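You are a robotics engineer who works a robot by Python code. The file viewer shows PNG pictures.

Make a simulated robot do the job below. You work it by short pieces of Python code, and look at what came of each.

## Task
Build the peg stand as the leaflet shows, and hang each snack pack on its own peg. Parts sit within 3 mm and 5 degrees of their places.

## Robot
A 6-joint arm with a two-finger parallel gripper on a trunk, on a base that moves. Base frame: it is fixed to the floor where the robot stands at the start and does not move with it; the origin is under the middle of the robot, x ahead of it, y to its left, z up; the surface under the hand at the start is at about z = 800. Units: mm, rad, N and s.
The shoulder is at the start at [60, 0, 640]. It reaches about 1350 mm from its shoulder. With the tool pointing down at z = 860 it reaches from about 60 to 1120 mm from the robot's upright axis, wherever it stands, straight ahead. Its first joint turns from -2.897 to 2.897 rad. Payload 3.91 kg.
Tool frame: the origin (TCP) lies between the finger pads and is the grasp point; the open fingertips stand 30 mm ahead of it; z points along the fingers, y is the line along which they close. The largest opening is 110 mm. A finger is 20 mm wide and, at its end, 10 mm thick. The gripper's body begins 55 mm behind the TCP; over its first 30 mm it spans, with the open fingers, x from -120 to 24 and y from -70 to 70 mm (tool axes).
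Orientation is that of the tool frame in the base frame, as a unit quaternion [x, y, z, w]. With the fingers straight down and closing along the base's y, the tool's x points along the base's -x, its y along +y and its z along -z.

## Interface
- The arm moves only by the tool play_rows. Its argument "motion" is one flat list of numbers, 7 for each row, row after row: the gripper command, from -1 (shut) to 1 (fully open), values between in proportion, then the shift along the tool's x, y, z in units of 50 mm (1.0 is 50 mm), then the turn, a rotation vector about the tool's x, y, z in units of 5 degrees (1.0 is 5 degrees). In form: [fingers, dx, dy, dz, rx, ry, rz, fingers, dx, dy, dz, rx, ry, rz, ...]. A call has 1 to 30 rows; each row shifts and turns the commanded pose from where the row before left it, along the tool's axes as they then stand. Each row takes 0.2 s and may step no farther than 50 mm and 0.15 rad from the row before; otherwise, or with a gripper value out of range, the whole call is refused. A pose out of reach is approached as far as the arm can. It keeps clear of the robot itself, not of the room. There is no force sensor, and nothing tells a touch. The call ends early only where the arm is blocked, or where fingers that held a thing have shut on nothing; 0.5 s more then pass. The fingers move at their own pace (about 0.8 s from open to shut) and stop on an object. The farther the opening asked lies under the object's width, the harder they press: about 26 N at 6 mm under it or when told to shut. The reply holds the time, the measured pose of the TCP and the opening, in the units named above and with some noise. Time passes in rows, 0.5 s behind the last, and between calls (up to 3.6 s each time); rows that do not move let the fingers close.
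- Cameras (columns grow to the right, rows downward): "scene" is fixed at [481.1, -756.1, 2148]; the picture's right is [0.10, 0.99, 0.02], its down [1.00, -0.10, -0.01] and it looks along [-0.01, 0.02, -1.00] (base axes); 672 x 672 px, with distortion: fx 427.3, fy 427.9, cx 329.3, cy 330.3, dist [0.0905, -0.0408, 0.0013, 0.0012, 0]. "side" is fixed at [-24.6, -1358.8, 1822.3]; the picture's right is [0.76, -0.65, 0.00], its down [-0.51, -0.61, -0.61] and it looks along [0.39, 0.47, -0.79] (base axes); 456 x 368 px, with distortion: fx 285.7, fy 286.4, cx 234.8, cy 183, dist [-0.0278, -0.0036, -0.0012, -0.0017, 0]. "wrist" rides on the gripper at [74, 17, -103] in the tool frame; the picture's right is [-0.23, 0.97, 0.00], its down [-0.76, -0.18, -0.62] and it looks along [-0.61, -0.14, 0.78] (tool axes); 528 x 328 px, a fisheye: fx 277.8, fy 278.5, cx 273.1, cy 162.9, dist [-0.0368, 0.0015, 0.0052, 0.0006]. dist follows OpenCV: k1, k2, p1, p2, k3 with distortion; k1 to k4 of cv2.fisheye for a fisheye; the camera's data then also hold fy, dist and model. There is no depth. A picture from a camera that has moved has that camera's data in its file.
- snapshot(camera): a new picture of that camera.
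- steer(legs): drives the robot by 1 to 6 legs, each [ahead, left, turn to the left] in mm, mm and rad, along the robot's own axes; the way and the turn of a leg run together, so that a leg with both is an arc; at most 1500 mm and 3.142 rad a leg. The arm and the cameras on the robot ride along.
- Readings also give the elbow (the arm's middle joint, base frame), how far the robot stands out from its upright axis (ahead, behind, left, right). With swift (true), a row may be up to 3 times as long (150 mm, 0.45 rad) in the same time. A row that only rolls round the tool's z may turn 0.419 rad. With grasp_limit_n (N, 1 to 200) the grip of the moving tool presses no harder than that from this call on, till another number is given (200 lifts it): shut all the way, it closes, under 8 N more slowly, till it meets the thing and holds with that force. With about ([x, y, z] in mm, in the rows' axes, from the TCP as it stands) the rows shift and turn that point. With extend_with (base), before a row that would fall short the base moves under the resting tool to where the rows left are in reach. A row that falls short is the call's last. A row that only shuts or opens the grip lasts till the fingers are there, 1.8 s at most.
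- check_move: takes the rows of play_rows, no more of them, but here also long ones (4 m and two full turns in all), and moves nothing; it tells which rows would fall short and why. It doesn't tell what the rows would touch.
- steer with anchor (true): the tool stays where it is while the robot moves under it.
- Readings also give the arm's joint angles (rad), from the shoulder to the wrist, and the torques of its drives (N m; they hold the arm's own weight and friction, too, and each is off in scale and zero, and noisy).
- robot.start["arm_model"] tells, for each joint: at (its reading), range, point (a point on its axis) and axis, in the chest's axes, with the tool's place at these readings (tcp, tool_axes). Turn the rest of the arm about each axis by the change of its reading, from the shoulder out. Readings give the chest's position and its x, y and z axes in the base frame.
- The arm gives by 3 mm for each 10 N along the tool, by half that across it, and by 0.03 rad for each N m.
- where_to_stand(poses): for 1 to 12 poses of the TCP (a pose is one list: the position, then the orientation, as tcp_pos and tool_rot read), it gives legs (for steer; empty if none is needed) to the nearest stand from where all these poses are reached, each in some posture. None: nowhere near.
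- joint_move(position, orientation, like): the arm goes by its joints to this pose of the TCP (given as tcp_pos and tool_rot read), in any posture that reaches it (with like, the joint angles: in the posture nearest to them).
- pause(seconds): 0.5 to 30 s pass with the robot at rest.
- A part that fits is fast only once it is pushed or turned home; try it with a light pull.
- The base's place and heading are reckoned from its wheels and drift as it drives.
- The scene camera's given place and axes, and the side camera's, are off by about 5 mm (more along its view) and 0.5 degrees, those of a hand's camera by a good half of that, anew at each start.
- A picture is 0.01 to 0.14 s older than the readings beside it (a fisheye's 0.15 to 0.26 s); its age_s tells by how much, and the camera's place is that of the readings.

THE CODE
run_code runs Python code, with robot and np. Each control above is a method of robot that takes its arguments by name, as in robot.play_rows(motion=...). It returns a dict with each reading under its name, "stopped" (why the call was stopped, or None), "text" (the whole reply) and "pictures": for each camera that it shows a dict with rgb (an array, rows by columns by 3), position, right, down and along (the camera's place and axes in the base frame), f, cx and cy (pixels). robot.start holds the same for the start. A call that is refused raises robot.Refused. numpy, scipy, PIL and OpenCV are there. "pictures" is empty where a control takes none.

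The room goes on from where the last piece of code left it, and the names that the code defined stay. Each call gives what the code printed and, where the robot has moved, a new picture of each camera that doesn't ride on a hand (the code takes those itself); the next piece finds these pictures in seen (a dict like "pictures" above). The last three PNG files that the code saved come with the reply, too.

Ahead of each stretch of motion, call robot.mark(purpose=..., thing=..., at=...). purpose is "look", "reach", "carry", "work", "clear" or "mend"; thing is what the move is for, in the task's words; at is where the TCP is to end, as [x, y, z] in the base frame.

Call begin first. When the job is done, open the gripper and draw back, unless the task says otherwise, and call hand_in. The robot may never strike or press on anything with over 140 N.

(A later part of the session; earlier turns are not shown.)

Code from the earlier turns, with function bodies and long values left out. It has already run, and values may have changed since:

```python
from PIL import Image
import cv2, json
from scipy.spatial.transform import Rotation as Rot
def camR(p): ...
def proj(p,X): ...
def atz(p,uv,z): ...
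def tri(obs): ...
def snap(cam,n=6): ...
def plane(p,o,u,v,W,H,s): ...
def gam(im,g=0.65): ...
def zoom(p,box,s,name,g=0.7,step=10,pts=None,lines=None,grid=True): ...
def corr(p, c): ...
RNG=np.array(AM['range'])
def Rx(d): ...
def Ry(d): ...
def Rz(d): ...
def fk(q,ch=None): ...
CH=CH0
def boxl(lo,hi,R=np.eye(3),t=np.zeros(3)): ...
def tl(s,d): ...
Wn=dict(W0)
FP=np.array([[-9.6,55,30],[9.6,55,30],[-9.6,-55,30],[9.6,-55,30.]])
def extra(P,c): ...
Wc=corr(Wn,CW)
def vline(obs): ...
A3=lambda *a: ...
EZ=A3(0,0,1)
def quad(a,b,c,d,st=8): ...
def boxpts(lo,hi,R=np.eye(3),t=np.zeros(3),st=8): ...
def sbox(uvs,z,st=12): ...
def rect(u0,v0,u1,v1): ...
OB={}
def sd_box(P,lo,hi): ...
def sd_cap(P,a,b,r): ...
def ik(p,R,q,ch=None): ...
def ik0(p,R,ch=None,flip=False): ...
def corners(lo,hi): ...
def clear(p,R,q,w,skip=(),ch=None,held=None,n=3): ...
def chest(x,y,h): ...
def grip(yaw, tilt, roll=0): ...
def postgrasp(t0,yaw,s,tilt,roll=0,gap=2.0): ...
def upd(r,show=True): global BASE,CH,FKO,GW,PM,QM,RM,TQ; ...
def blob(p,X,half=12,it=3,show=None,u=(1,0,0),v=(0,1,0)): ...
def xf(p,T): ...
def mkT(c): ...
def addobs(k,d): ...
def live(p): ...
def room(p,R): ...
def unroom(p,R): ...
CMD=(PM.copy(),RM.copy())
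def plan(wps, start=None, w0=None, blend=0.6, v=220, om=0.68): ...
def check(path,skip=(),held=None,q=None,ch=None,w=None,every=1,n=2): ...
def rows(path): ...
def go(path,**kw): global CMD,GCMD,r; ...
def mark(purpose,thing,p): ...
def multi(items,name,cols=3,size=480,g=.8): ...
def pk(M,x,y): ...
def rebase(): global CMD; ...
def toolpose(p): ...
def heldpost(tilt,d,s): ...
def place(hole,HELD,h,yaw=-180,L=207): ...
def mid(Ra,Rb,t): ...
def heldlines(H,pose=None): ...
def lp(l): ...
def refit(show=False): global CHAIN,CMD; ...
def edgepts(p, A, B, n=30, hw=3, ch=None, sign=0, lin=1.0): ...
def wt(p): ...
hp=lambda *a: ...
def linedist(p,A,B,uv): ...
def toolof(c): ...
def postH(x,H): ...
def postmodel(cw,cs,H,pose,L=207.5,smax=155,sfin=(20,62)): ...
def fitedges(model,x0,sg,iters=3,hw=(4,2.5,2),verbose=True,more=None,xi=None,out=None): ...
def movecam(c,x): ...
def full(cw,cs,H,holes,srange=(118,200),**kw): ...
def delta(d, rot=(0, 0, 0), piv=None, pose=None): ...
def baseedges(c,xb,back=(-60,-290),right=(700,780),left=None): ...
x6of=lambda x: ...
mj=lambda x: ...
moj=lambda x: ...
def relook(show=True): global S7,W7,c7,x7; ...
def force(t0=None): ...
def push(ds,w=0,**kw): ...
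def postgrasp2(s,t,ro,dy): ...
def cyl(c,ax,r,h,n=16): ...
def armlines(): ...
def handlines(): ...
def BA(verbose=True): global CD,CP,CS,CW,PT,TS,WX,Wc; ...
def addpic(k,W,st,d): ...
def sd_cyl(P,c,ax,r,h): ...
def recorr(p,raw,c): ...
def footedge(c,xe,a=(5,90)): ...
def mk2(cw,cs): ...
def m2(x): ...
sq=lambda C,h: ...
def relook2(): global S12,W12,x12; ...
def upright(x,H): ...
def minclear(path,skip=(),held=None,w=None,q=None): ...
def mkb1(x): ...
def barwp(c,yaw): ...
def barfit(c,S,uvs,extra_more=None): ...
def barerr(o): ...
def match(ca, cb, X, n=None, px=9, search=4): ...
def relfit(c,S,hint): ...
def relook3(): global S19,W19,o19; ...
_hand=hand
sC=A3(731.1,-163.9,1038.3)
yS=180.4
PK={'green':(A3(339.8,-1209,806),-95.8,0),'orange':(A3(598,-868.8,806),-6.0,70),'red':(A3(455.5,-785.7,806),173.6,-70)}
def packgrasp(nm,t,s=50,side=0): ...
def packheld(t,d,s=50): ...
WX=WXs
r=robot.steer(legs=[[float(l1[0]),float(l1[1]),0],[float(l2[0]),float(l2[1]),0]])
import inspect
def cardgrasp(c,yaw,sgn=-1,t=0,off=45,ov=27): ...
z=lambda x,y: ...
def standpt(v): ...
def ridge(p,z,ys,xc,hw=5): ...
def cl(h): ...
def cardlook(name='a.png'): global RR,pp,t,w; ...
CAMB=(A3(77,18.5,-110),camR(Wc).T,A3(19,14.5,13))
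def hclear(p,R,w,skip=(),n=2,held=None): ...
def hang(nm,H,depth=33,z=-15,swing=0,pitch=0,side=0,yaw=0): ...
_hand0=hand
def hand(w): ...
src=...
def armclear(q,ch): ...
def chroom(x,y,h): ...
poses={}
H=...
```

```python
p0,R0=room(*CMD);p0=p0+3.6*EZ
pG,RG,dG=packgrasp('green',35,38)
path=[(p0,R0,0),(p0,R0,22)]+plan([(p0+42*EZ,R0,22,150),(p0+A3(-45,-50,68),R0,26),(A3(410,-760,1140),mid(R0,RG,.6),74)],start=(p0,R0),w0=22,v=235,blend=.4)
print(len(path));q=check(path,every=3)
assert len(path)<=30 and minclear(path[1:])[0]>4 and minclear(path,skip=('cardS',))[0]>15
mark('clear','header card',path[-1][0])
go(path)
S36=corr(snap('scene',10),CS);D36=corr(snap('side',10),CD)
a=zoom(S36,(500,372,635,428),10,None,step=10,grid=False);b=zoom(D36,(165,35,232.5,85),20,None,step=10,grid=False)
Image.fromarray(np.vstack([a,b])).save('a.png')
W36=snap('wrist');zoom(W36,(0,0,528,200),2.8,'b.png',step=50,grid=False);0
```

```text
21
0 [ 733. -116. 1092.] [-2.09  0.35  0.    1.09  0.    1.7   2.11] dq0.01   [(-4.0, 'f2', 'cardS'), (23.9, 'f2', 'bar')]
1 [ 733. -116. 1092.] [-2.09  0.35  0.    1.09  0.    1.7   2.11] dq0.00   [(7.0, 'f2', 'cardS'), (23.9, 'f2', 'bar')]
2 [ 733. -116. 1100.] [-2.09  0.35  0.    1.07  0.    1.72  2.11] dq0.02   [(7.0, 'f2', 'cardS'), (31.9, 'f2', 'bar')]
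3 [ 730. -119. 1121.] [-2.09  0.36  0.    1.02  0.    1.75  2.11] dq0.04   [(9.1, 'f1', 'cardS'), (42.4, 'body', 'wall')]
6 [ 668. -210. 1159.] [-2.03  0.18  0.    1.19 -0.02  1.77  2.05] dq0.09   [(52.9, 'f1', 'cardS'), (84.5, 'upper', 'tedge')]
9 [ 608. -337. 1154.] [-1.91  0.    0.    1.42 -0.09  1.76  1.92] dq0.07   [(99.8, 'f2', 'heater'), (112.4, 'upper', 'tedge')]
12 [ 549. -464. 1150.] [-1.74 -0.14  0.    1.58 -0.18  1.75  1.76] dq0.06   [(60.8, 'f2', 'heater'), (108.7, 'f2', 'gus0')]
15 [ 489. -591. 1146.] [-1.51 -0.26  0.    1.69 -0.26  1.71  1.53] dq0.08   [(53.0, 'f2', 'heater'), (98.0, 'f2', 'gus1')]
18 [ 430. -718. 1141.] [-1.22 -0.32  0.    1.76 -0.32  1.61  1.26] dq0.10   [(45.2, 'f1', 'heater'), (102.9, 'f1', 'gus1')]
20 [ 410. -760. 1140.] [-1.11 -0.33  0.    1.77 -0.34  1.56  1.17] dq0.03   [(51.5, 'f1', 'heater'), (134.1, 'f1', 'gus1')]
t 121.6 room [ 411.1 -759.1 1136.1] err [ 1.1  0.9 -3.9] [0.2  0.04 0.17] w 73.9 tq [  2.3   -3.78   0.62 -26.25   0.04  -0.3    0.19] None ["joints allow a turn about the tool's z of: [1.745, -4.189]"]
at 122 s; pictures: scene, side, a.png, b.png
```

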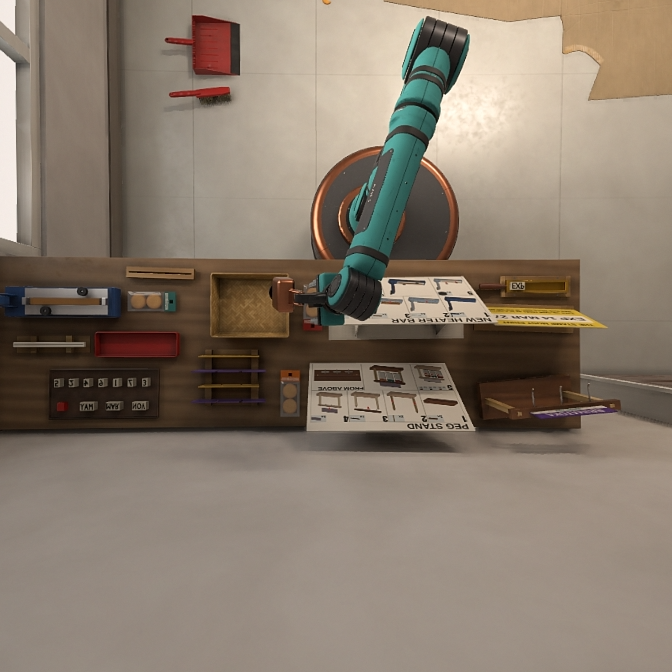

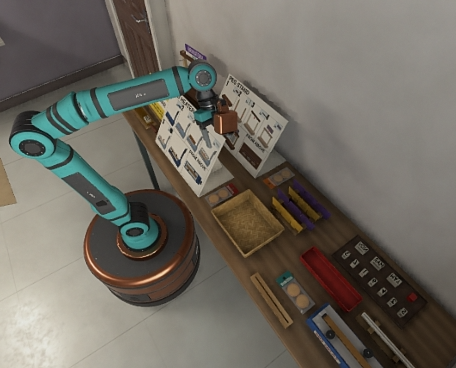

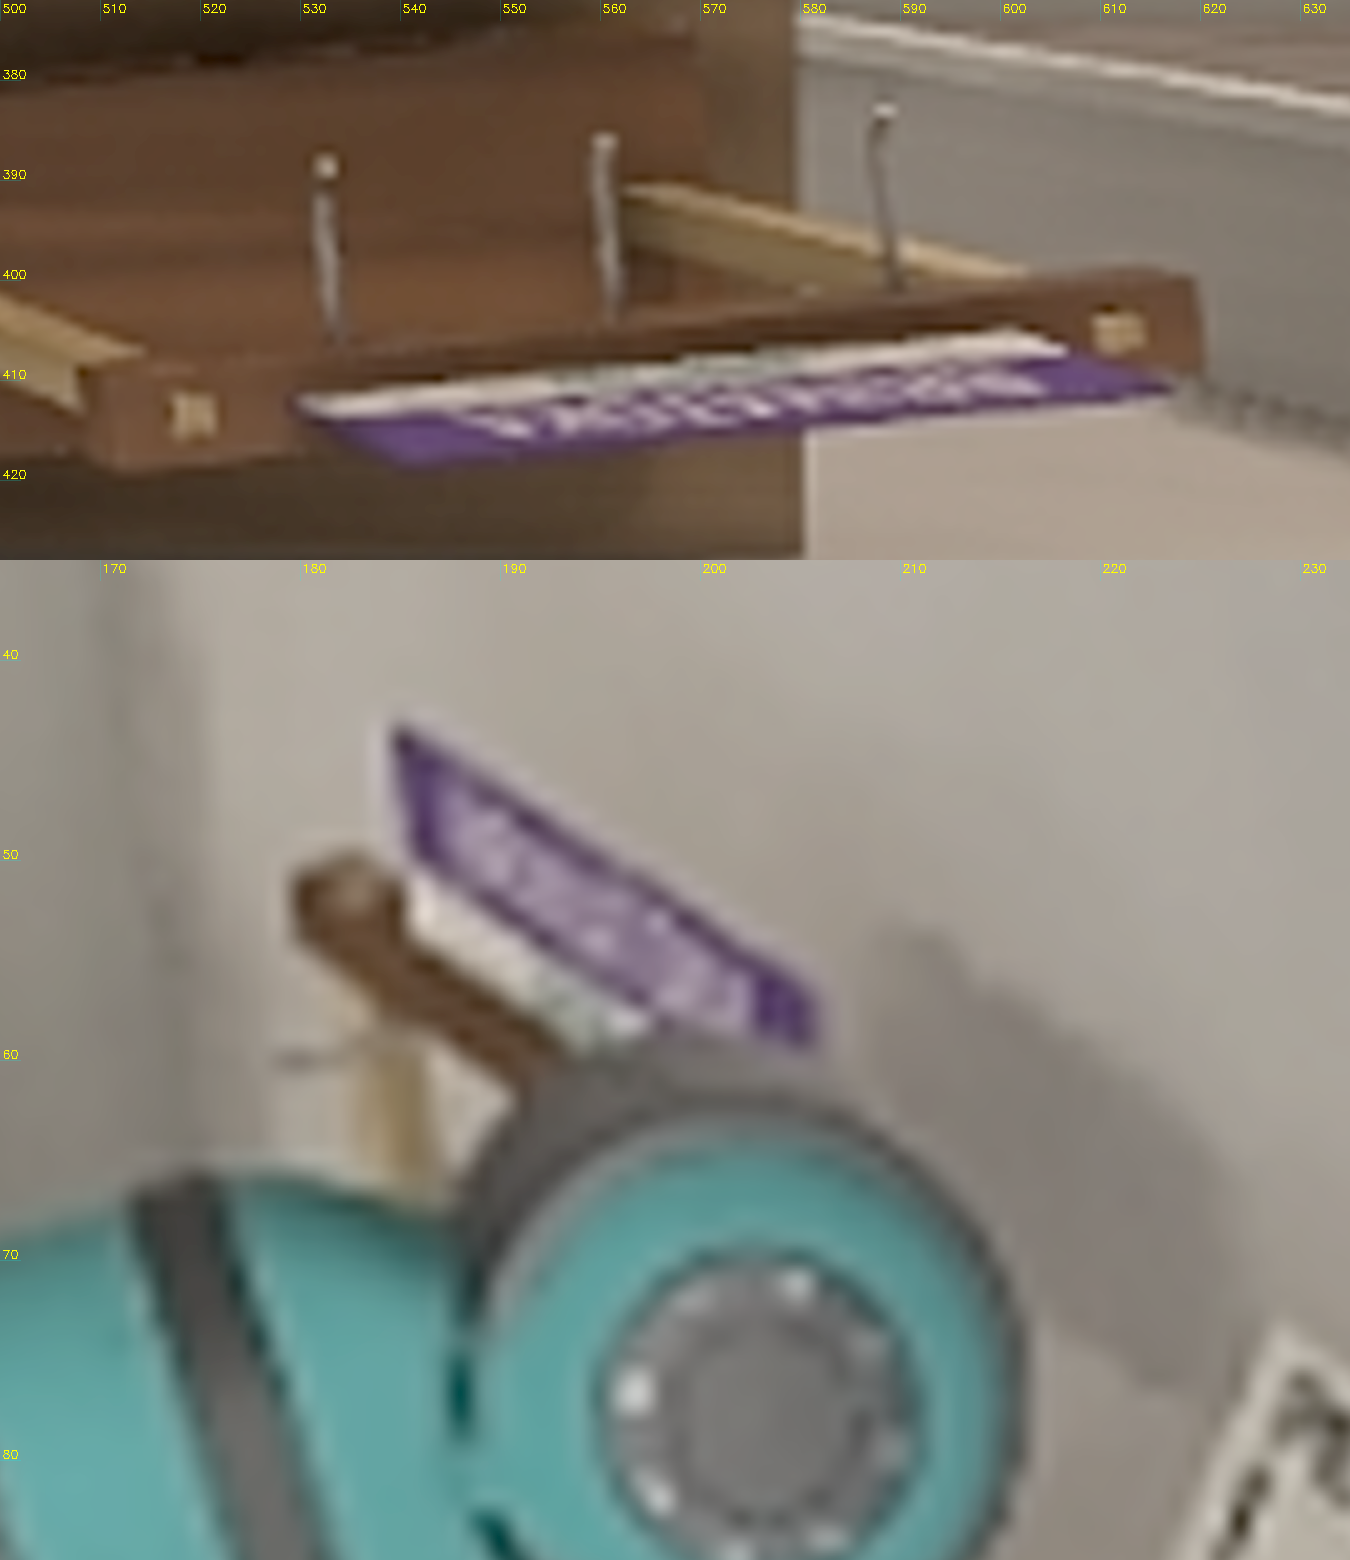

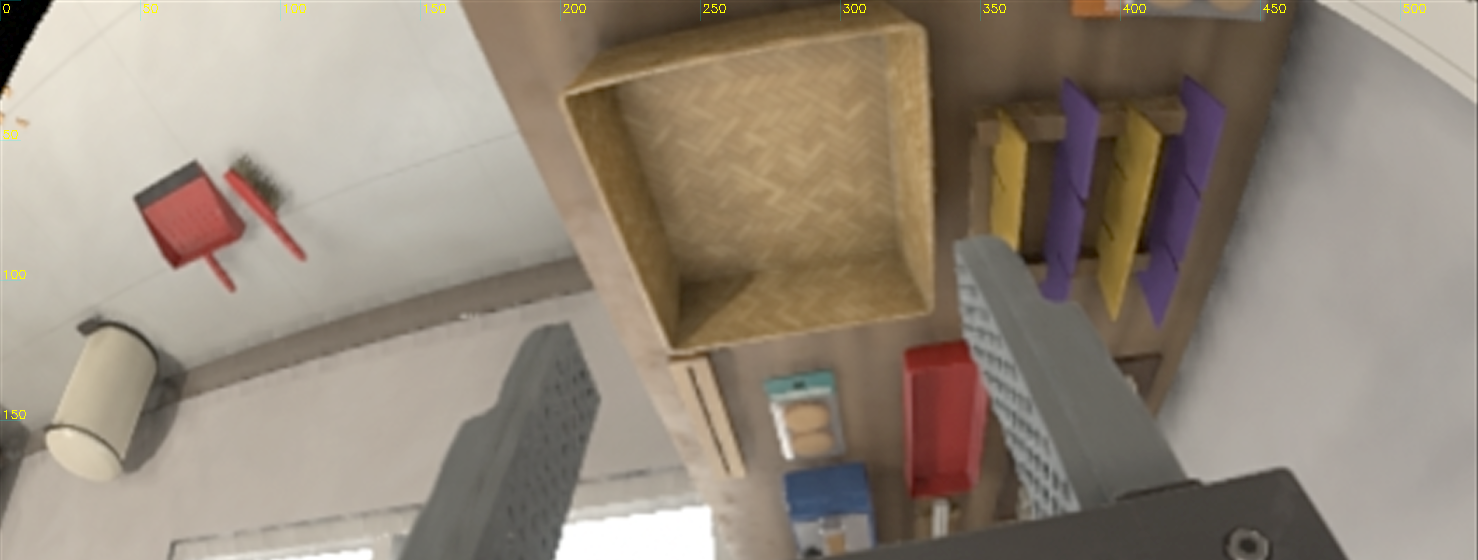

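```python
w=live(W36);z=lambda x,y:(x/2.8,y/2.8)
cs=[z(566,96),z(924,24),z(933,310),z(671,353)]
X=[atz(w,c,858) for c in cs];print(np.array(X),PT['k1'],PT['k2'])
M=multi([(w,c,10) for c in cs]+[(S36,proj(S36,x),8) for x in X]+[(D36,proj(D36,x),8) for x in X],'a.png',cols=4,size=360)
```

```text
[[  299.34  -843.95   858.  ]
 [  484.41  -858.99   858.  ]
 [  461.5  -1084.2    858.  ]
 [  273.78 -1067.07   858.  ]] [  295.95 -1429.54   876.43] [  341.6  -1533.95   877.34]
0 origin 192 24 scale 18.0
1 origin 320 -1 scale 18.0
2 origin 323 101 scale 18.0
3 origin 230 116 scale 18.0
4 origin 279 267 scale 22.5
5 origin 280 329 scale 22.5
6 origin 204 329 scale 22.5
7 origin 203 265 scale 22.5
8 origin 204 202 scale 22.5
9 origin 241 180 scale 22.5
10 origin 276 220 scale 22.5
11 origin 236 247 scale 22.5
at 122 s; pictures: a.png
```

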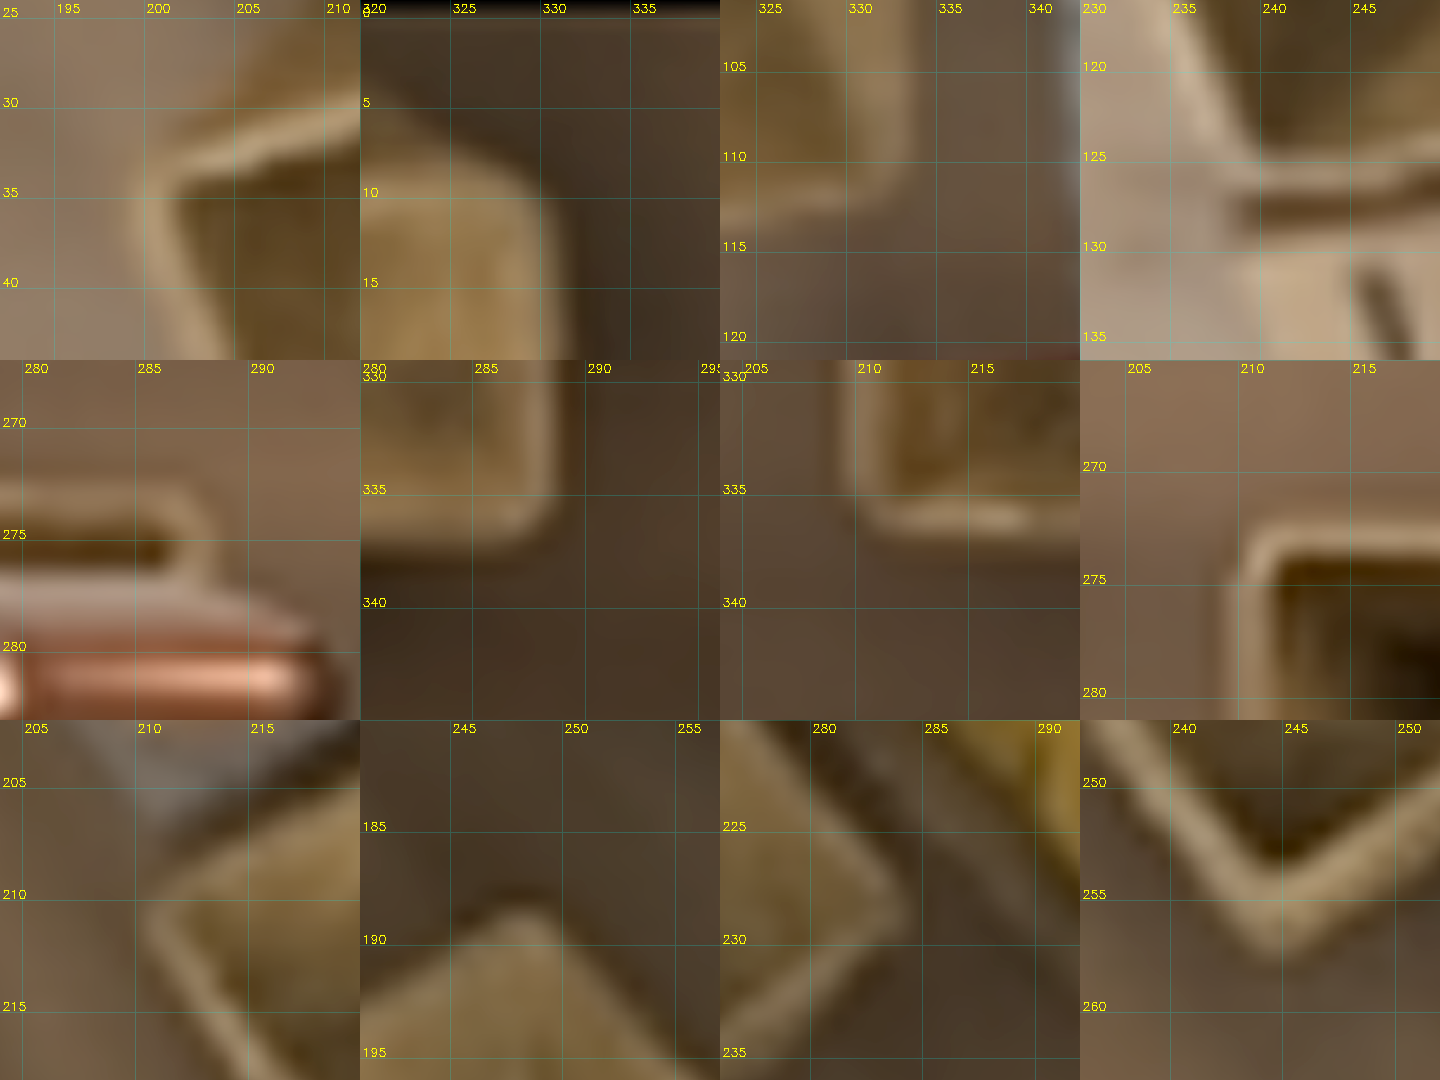

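```python
W37=snap('wrist');print(W37['position'],W36['position'],np.abs(W37['rgb'].astype(int)-W36['rgb']).mean())
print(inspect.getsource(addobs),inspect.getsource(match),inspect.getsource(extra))
bw=[(199.6,32.8),(330.9,8.4),(333.3,112.1),(238.9,126.9)];bs=[(288.3,272.5),(288.7,337.1),(209.6,337.0),(210.2,272.2)];bd=[(210.2,210.4),(248.6,187.9),(284.0,227.9),(244.3,255.9)]
g=lambda W:cv2.cvtColor(W['rgb'],cv2.COLOR_RGB2GRAY)
bw2=cv2.calcOpticalFlowPyrLK(g(W36),g(W37),np.float32(bw),None,winSize=(13,13))[0];print(bw2-np.array(bw))
for a,b,c in zip(bw2,bs,bd): print(tri([(live(W37),a),(S36,b),(D36,c)]),tri([(S36,b),(D36,c)])[0])
```

```text
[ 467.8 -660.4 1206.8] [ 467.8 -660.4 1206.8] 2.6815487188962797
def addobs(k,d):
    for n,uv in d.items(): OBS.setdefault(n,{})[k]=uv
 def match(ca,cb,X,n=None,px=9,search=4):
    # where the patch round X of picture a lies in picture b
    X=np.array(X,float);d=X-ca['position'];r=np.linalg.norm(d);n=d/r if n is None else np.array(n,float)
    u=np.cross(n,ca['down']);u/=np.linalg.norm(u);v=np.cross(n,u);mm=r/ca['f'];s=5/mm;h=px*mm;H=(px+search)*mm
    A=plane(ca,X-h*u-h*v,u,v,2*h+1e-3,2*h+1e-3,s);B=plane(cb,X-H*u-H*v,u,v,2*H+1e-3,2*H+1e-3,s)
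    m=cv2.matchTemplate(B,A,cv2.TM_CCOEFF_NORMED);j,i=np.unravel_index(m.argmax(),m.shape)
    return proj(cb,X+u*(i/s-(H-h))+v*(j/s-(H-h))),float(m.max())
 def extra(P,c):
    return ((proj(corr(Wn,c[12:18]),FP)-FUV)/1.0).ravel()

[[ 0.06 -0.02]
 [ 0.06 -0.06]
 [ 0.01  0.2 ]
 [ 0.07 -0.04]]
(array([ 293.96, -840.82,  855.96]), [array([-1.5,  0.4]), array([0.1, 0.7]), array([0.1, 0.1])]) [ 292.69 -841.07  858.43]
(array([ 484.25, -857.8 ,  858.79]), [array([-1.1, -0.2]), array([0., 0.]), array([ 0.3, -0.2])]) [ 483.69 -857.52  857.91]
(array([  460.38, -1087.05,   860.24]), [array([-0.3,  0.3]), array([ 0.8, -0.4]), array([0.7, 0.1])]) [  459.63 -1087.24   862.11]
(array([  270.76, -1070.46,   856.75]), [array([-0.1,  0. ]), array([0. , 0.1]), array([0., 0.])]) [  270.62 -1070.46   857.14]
at 122 s; pictures: none, as the robot has not moved
```

```python
mark('reach','green snack pack',pG)
r=robot.steer(legs=[[373,-23,0]]);upd(r);rebase()
W38=snap('wrist');S38=corr(snap('scene',10),CS);D38=corr(snap('side',10),CD)
w=live(W38);print(room(PM,RM)[0],room(A3(BASE[0],BASE[1],0),np.eye(3))[0])
zoom(w,(0,0,528,230),2.8,'a.png',step=50,grid=False,pts=[PT[k] for k in('gh','gc1','gc2','cube','k1','k2')]);0
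```

```text
time_s: 124.0
tcp_pos: [448.7, -1138.8, 1137.1]
tool_rot: [0.702, 0.689, -0.131, 0.123]
gripper_width: 73.9
joint angles: [-1.124, -0.326, 0.0, 1.773, -0.34, 1.566, 1.18]
joint torques: [2.31, -2.98, 0.63, -26.45, 0.03, -0.27, 0.16]
elbow: [-46.4, -859.2, 1218.7]
robot x, y, heading: [86.6, -852.5, -1.518]
stands out: [405.0, 305.0, 408.0, 305.0]
chest position: [89.3, -915.9, 638.5]
chest axes: [[0.0562, -0.9984, -0.0008], [0.9984, 0.0562, -0.0004], [0.0005, -0.0008, 1.0]]
[  394.43 -1133.91  1137.18] [  44.21 -833.28    0.06]
at 124 s; pictures: scene, side, a.png
```

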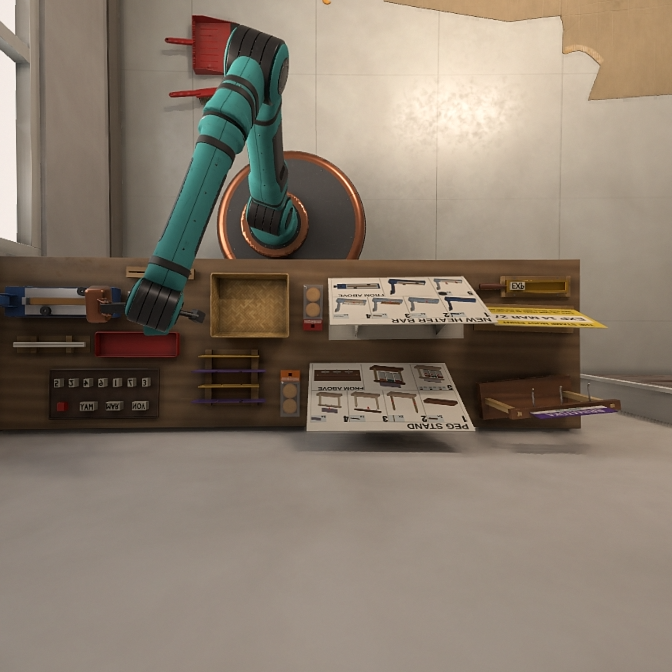

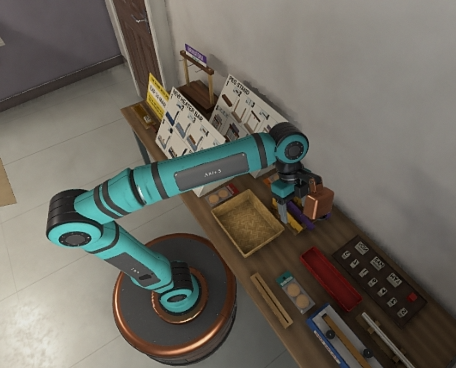

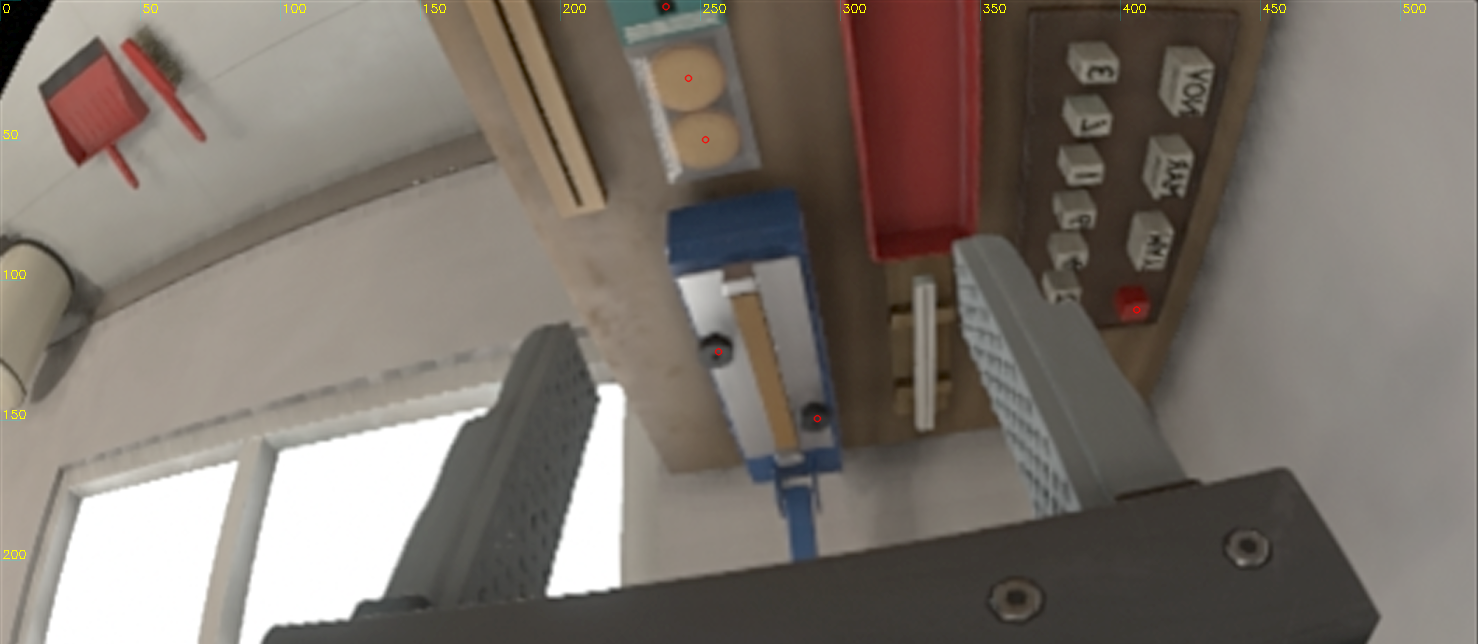

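```python
ob={}
for k,ref in(('gc1','W21'),('gc2','W21'),('cube','W21')):
    uv,sc=match(CP[ref],w,PT[k],n=EZ if k!='cube' else None,px=14 if k!='cube' else 8,search=5);ob[k]=tuple(uv);print(k,uv,sc,proj(w,PT[k]))
ob['k1']=z(716,354);ob['k2']=z(816,420)
addpic('W38',W38,3,ob);BA('W38')
t=wt(W38)
a=gam(plane(t,A3(-20,-37,-20),A3(1,0,0),A3(0,0,1),40,60,12),.6);b=gam(plane(t,A3(-20,37,-20),A3(1,0,0),A3(0,0,1),40,60,12),.6)
im=np.hstack([a,b]).copy()
for o in(0,480):cv2.rectangle(im,(o+120,-5),(o+360,600),(255,0,0),1)
Image.fromarray(im).save('a.png')
# pack's thickness from the two close views
for k in('W22',):
    zoom(CP[k],(325,35,425,190),7,'b.png',step=20,grid=False)
print(FP)
```

```text
gc1 [245.7   27.95] 0.8573481440544128 [245.7   27.79]
gc2 [252.01  50.05] 0.9280346035957336 [251.82  49.74]
cube [405.79 110.69] 0.86122065782547 [405.8  110.48]
W [-0.25 -0.07 -0.32] [1.05 2.62 2.46] sd [0.11 0.09 0.09] [0.4  0.44 0.45]
stand 3 [ 0.01 -0.   -2.2 ] [-22.37  -1.73  -0.05] [0.01 6.13 3.03 0.69]
[('W17', [0.1, -0.1, -0.1], [-0.2, -0.1, -0.3]), ('W21', [-0.0, -0.0, -0.0], [-0.1, 0.2, 0.1]), ('W22', [0.0, 0.0, 0.0], [0.1, -0.1, -0.2]), ('W38', [0.0, -0.0, 0.0], [-0.0, -0.0, 0.0])]
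gc1 [  335.4 -1259.8   806.6] sd [2.7 3.  2.6] {'S': [0.5, 0.2], 'D': [0.1, -0.1], 'W21': [0.1, 0.1], 'W22': [-0.2, 0.2], 'W38': [-0.0, 0.0]}
gc2 [  330.4 -1306.6   807.6] sd [2.8 3.2 2.4] {'S': [-0.0, -0.0], 'D': [0.4, -0.2], 'W21': [-0.2, 0.2], 'W22': [0.0, -0.1], 'W38': [-0.2, -0.1]}
k1 [  295.4 -1429.2   878.1] sd [3.  3.6 2.4] {'S': [-0.1, -0.3], 'D': [-0.0, -0.1], 'W38': [0.2, -0.1]}
k2 [  341.4 -1533.8   878.4] sd [3.3 4.1 2.6] {'S': [-0.0, -0.1], 'D': [0.1, -0.0], 'W38': [0.0, -0.0]}
cube [  622.6 -1547.6   825.6] sd [3.5 4.2 2.9] {'S': [-0.0, 0.2], 'D': [-0.3, 0.1], 'W21': [0.1, -0.0], 'W38': [-0.1, 0.1]}
[[ -9.6  55.   30. ]
 [  9.6  55.   30. ]
 [ -9.6 -55.   30. ]
 [  9.6 -55.   30. ]]
at 124 s; pictures: a.png, b.png
```

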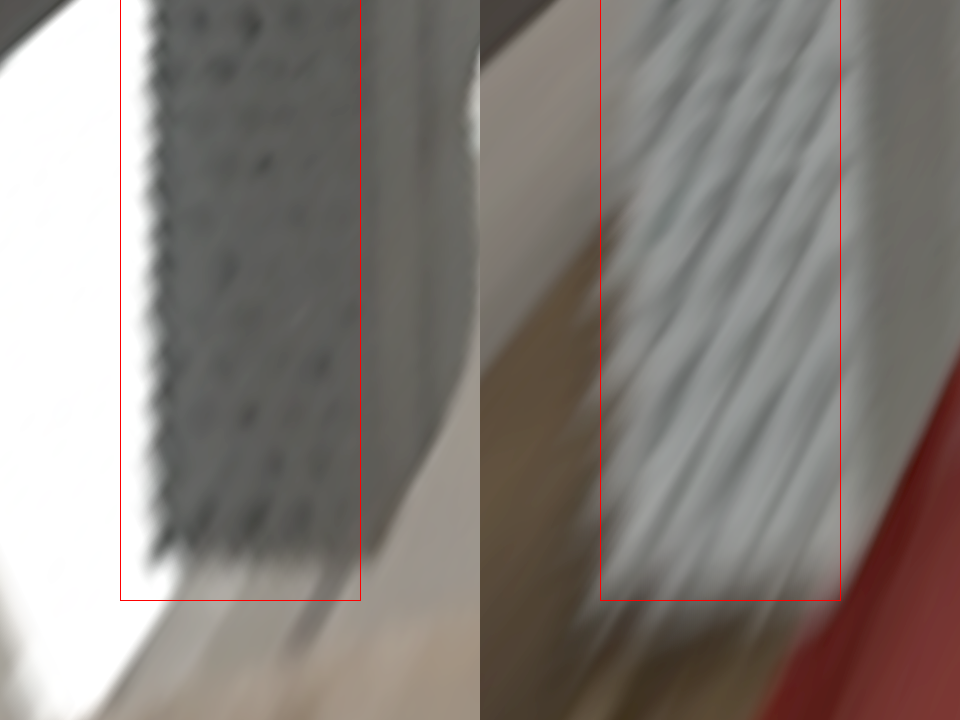

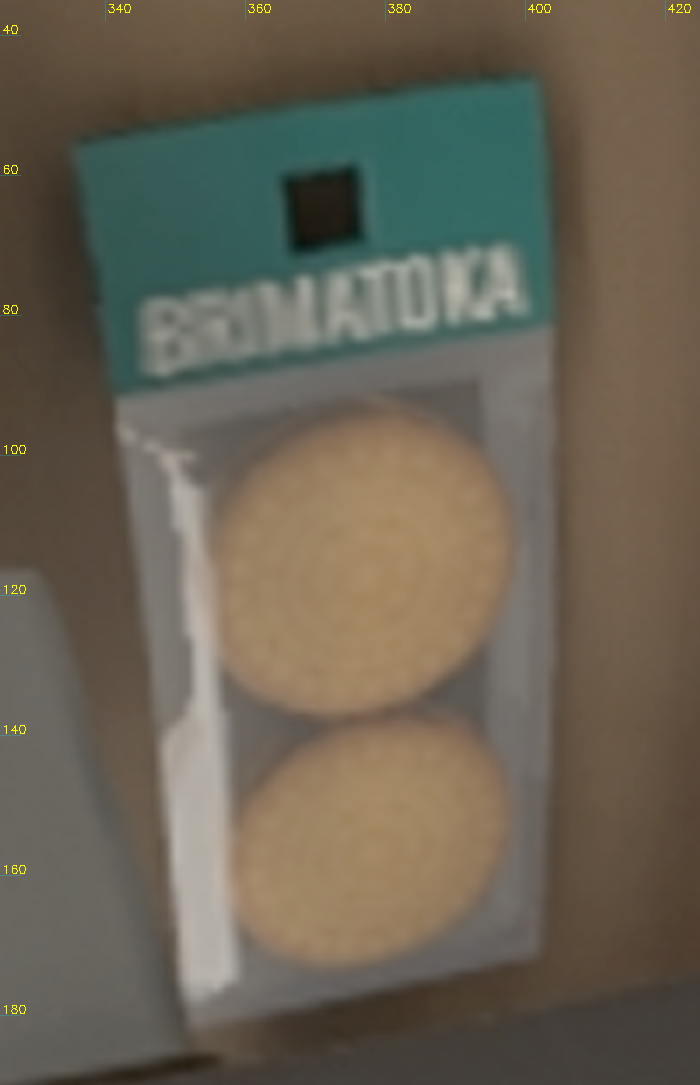

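```python
TP,SP=35,38
pG,RG,dG=packgrasp('green',TP,SP);print(pG,dG,(pG+RG@A3(10,0,30)))
path=plan([(pG+A3(2,8,90),RG,76),(pG+26*EZ,RG,76,170)],blend=.4)
q=check(path+[(pG,RG,76)],every=2)
assert minclear(path)[0]>20
mark('reach','green snack pack',pG)
go(path+[path[-1]]);TQ0=TQ.copy()
W39=snap('wrist');w=live(W39)
def packl(nm):
    h,yaw,_=PK[nm];return boxl((-13.5,-30,0),(127,30,0),Rz(yaw),h)+boxl((-5,-5,0),(5,5,0),Rz(yaw),h)
zoom(w,(100,0,440,200),4,'a.png',step=20,grid=False,lines=packl('green'))
zoom(w,(160,0,360,130),7,'b.png',step=20,grid=False);0
```

```text
[  337.62 -1228.88   831.61] 32.11897702705127 [  336.71 -1237.85   801.3 ]
0 [  392. -1138.  1127.] [-1.12 -0.33  0.    1.8  -0.35  1.54  1.18] dq0.02   [(128.0, 'upper', 'tedge'), (188.4, 'upper', 'basket')]
2 [  376. -1163.  1064.] [-1.07 -0.36  0.    1.94 -0.41  1.39  1.2 ] dq0.09   [(129.6, 'upper', 'tedge'), (183.2, 'f1', 'rack')]
4 [  357. -1193.   992.] [-1.02 -0.37  0.    2.1  -0.51  1.22  1.26] dq0.09   [(118.4, 'f1', 'tray'), (130.1, 'upper', 'tedge')]
6 [  341. -1219.   921.] [-0.97 -0.36  0.    2.24 -0.61  1.05  1.34] dq0.08   [(60.1, 'f1', 'tray'), (72.6, 'f2', 'holder')]
8 [  338. -1228.   866.] [-0.95 -0.33  0.    2.32 -0.67  0.94  1.41] dq0.04   [(23.5, 'f2', 'holder'), (39.6, 'g1', 'tray')]
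10 [  338. -1229.   832.] [-0.94 -0.3   0.    2.37 -0.7   0.88  1.47] dq0.05   [(8.9, 'cam', 'basket'), (13.2, 'g2', 'holder')]
Traceback (most recent call last):
  File "code107", line 5, in <module>
    assert minclear(path)[0]>20
           ^^^^^^^^^^^^^^^^^^^^
AssertionError
at 124 s; pictures: none, as the robot has not moved
```

```python
print(minclear(path));assert minclear(path)[0]>12
mark('reach','green snack pack',pG)
go(path+[path[-1]]);TQ0=TQ.copy()
W39=snap('wrist');w=live(W39)
def packl(nm):
    h,yaw,_=PK[nm];return boxl((-13.5,-30,0),(127,30,0),Rz(yaw),h)+boxl((-5,-5,0),(5,5,0),Rz(yaw),h)
zoom(w,(100,0,440,200),4,'a.png',step=20,grid=False,lines=packl('green'))
zoom(w,(160,0,360,130),7,'b.png',step=20,grid=False)
S39=corr(snap('scene',6),CS);D39=corr(snap('side',6),CD)
a=zoom(S39,(120,250,240,340),6,None,step=20,grid=False);b=zoom(D39,(215,220,335,310),6,None,step=20,grid=False)
Image.fromarray(np.hstack([a,b])).save('c.png')
```

```text
(19.1, 'f2', 'holder')
t 126.4 room [  338.7 -1228.7   858.5] err [1.1 0.1 0.9] [ 0.13  0.13 -0.27] w 77.1 tq [  1.64  -5.33   0.7  -25.78  -0.14  -0.19   0.17] None ["joints allow a turn about the tool's z of: [1.571, -4.363]"]
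at 126 s; pictures: scene, side, a.png, b.png, c.png
```

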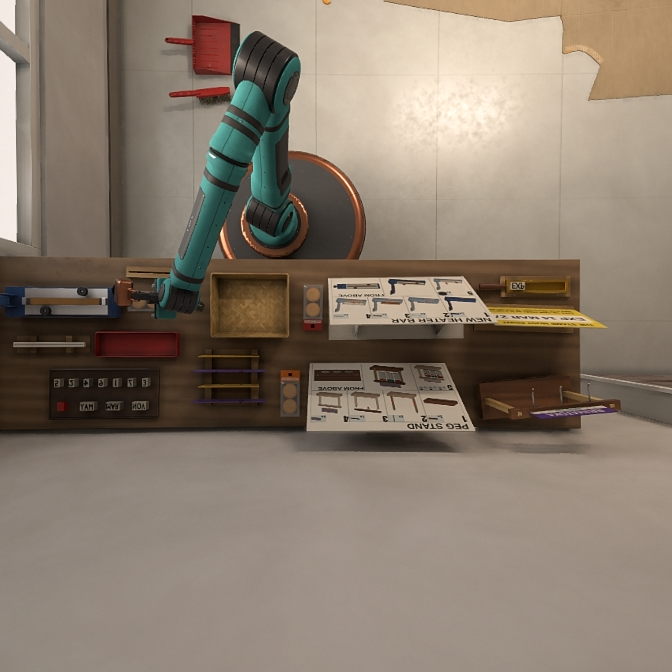

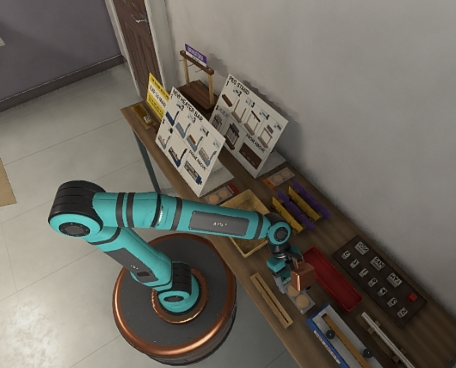

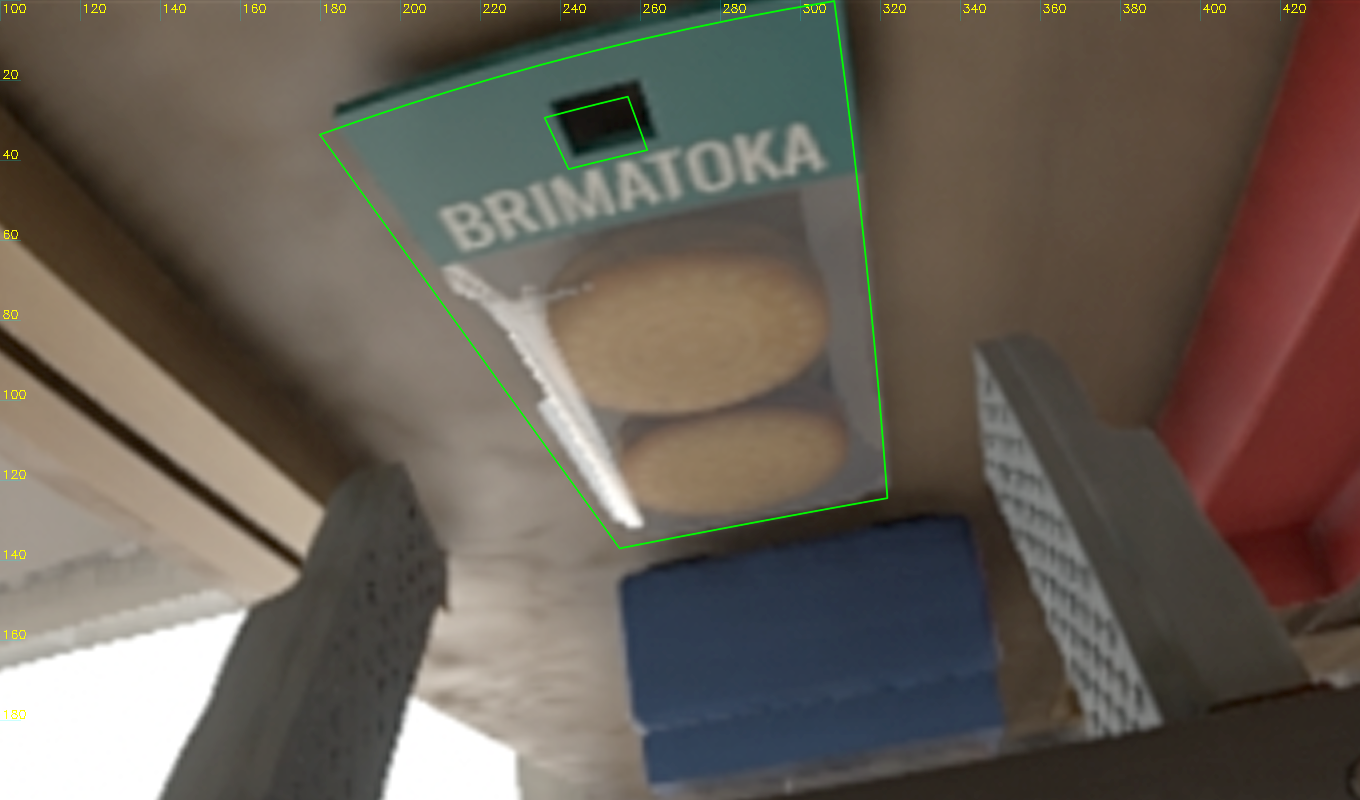

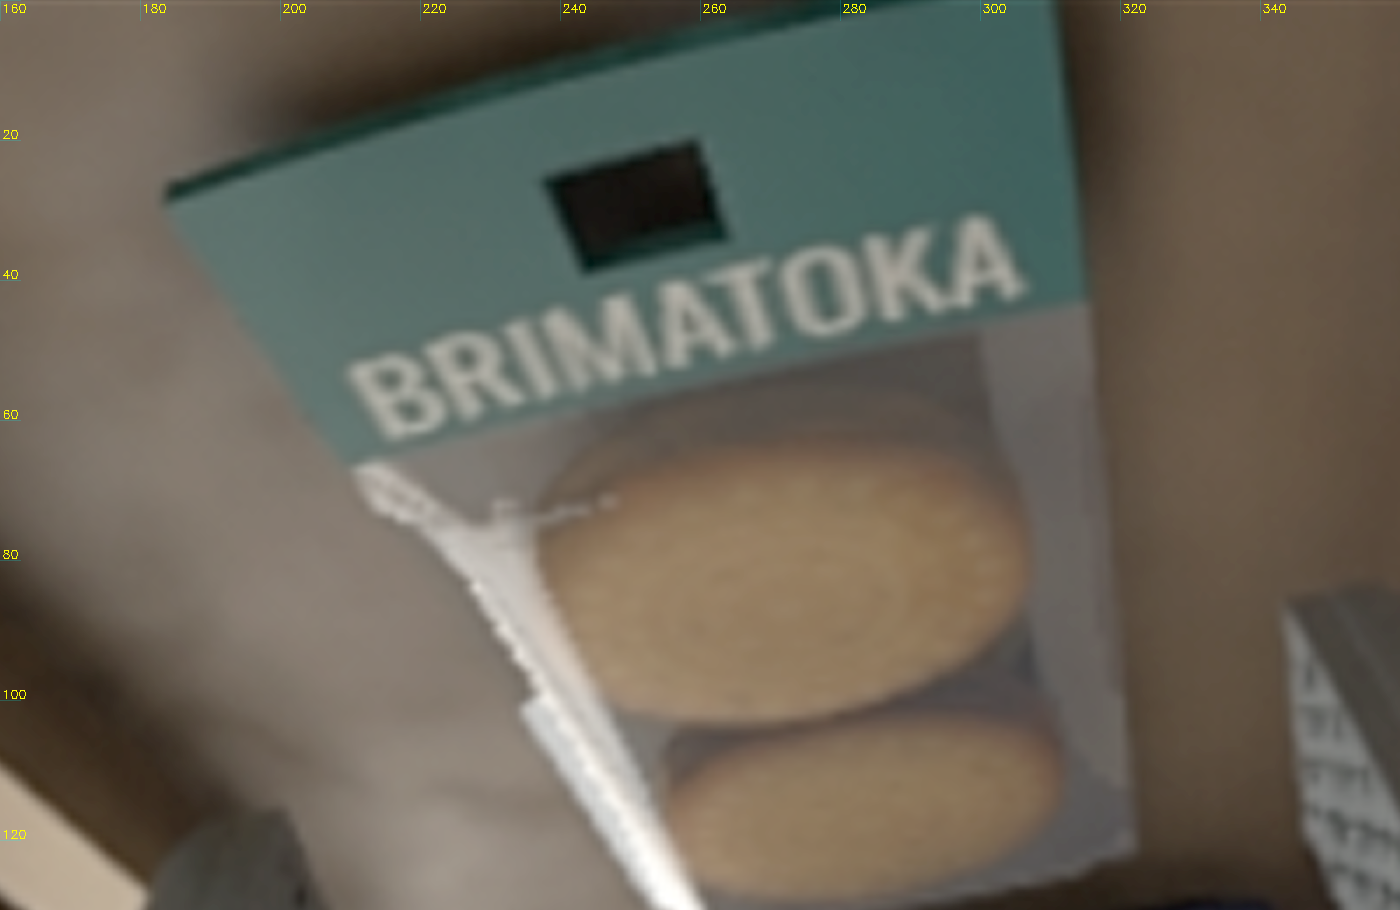

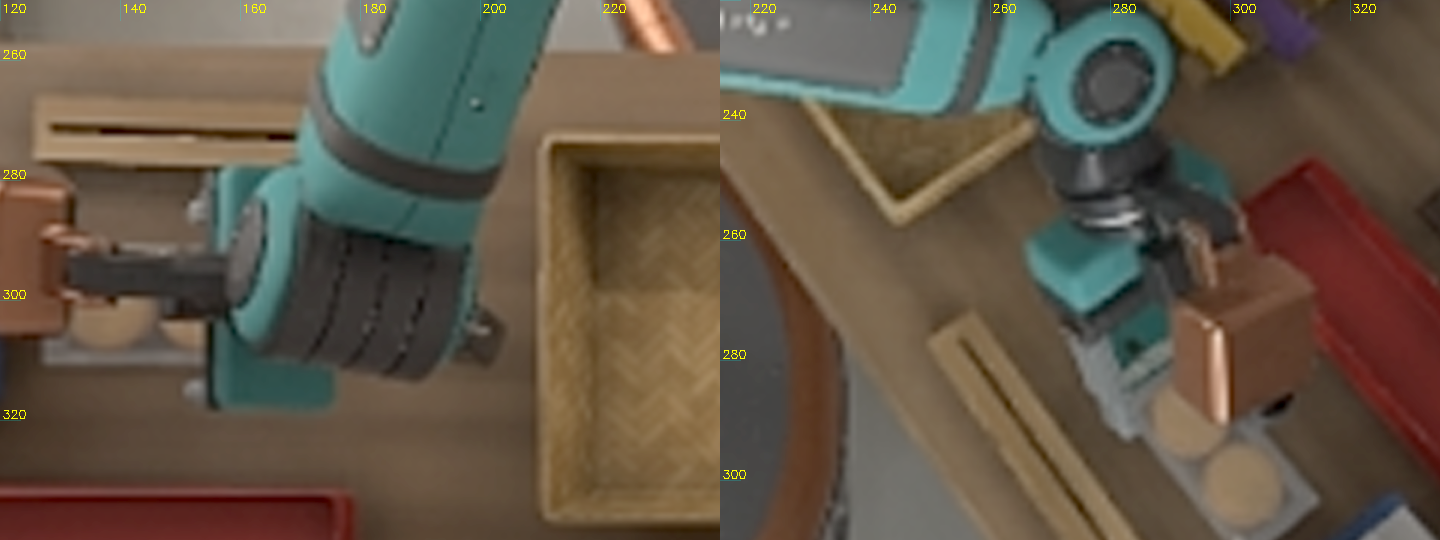

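```python
z=lambda x,y:(160+x/7,y/7);z2=lambda x,y:(325+x/7,35+y/7)
A_={'gTL':(166,204),'ghTL':(542,178),'ghTR':(697,139),'ghBR':(731,239),'ghBL':(584,274),'gML':(350,468),'gMR':(1088,301),'gFR':(1137,852)}
B_={'gTL':(74,147),'ghTL':(282,177),'ghTR':(359,165),'ghBR':(364,241),'ghBL':(291,253),'gML':(114,398),'gMR':(553,326),'gFR':(540,955)}
addobs('W22',{k:z2(*v) for k,v in B_.items()})
ob={k:z(*v) for k,v in A_.items()};ob['gh']=tuple(proj(w,np.mean([atz(w,ob[k],806) for k in('ghTL','ghTR','ghBR','ghBL')],0)))
addpic('W39',W39,3,ob);BA('W39')
h=np.mean([PT[k] for k in('ghTL','ghTR','ghBR','ghBL')],0)
for k in A_: print(k,Rz(95.8)@(PT[k]-h))
print(Rz(95.8)@(atz(CP['W22'],z2(539,75),h[2])-h),Rz(95.8)@(atz(CP['W22'],z2(190,1030),h[2])-h))
print(toolof(CP['W39'])[0],room(PM,RM)[0],room(*CMD)[0],RM.T@(W39['position']-PM),Wn['position'])
```

```text
W [-0.23 -0.07 -0.31] [1.02 2.68 2.5 ] sd [0.1  0.09 0.09] [0.39 0.43 0.45]
stand 3 [-0.   -0.   -2.13] [-24.35  -2.11   0.01] [0.   5.05 2.71 0.68]
[('W21', [-0.1, -0.0, -0.0], [-0.1, 0.2, 0.2]), ('W22', [0.0, -0.0, 0.0], [0.1, -0.2, -0.1]), ('W38', [0.0, 0.0, 0.0], [0.1, -0.2, 0.0]), ('W39', [-0.0, 0.0, -0.0], [-0.1, 0.2, 0.0])]
gh [  339.7 -1210.6   803.4] sd [2.6 2.7 2.1] {'S': [0.1, 0.3], 'D': [-0.1, 0.3], 'W21': [-0.2, 0.1], 'W22': [0.2, -0.1], 'W39': [-0.1, 0.0]}
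gTL [  311.5 -1194.7   802.8] sd [2.6 2.7 2.1] {'W22': [-0.1, -0.1], 'W39': [0.1, 0.0]}
ghTL [  335.1 -1204.9   803.4] sd [2.6 2.8 2.2] {'W22': [-0.3, -0.2], 'W39': [0.2, 0.1]}
ghTR [  345.5 -1206.4   802.7] sd [2.6 2.8 2.2] {'W22': [0.1, 0.0], 'W39': [-0.0, -0.0]}
ghBR [  344.4 -1216.5   803.2] sd [2.6 2.8 2.2] {'W22': [0.5, 0.3], 'W39': [-0.3, -0.2]}
ghBL [  334.1 -1214.8   804. ] sd [2.6 2.8 2.1] {'W22': [-0.1, -0.1], 'W39': [0.1, 0.0]}
gML [  308.2 -1228.2   802.9] sd [2.6 2.9 2.1] {'W22': [0.2, 0.2], 'W39': [-0.2, -0.1]}
gMR [  367.6 -1234.1   803.1] sd [2.7 2.9 2.2] {'W22': [-0.2, -0.1], 'W39': [0.1, 0.1]}
gFR [  356.9 -1342.8   802.2] sd [2.9 3.8 2.3] {'W22': [-0.2, -0.1], 'W39': [0.1, 0.1]}
gTL [-12.99 -29.7   -0.59]
ghTL [-5.27 -5.27  0.1 ]
ghTR [-4.77  5.3  -0.61]
ghBR [ 5.37  5.22 -0.16]
ghBL [ 4.67 -5.25  0.68]
gML [ 20.65 -29.59  -0.43]
gMR [20.54 30.07 -0.22]
gFR [129.78  30.41  -1.18]
[-13.65  30.2    0.  ] [128.83 -29.32   0.  ]
[  338.25 -1230.86   857.74] [  337.92 -1229.41   858.82] [  336.86 -1229.56   857.92] [  74.76   16.64 -100.12] [  74.7    16.1  -102.23]
at 126 s; pictures: none, as the robot has not moved
```

```python
PK['green']=(h-.7*EZ,-95.65,0);SP=40
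pG,RG,dG=packgrasp('green',TP,SP);print(pG+RG@A3(10,0,30),hclear(pG-3*EZ,RG,76))
pp,RR=toolof(CP['W39'])
p1,R1=delta(pG-pp,np.degrees(Rot.from_matrix(RG@RR.T).as_rotvec()))
mark('reach','green snack pack',pG)
go(plan([(p1+5*EZ,R1,72,70)],blend=.2));print(force());TQ0=TQ.copy()
push([-2.5,-4.5,-5,-5],72)
W40=snap('wrist');w=live(W40);zoom(w,(140,0,420,160),5,'a.png',step=20,grid=False)
pp,RR=toolof(w);print(pp+RR@A3(10,0,30))
```

```text
[  336.75 -1241.1    798.64] [(8.6, 'cam', 'basket'), (12.8, 'g2', 'holder')]
t 127.4 room [  337.1 -1230.8   834. ] err [ 0.8  0.  -0.1] [-0.05  0.18 -0.04] w 73.1 tq [  1.82  -5.69   0.58 -25.34  -0.16  -0.17   0.17] None ["joints allow a turn about the tool's z of: [1.571, -4.363]"]
[ 0.52 -0.16  0.12]
t 128.3 room [  336.4 -1229.7   830.1] err [0.2 1.2 1. ] [-0.03  0.05  0.08] w 73.0 tq [  1.77  -1.58   0.64 -23.15   0.12  -0.31   0.2 ] None ["joints allow a turn about the tool's z of: [1.396, -4.363]"]
force on hand [-1.7  2.8  6.5]
[  336.52 -1240.85   801.45]
at 128 s; pictures: scene, side, a.png
```

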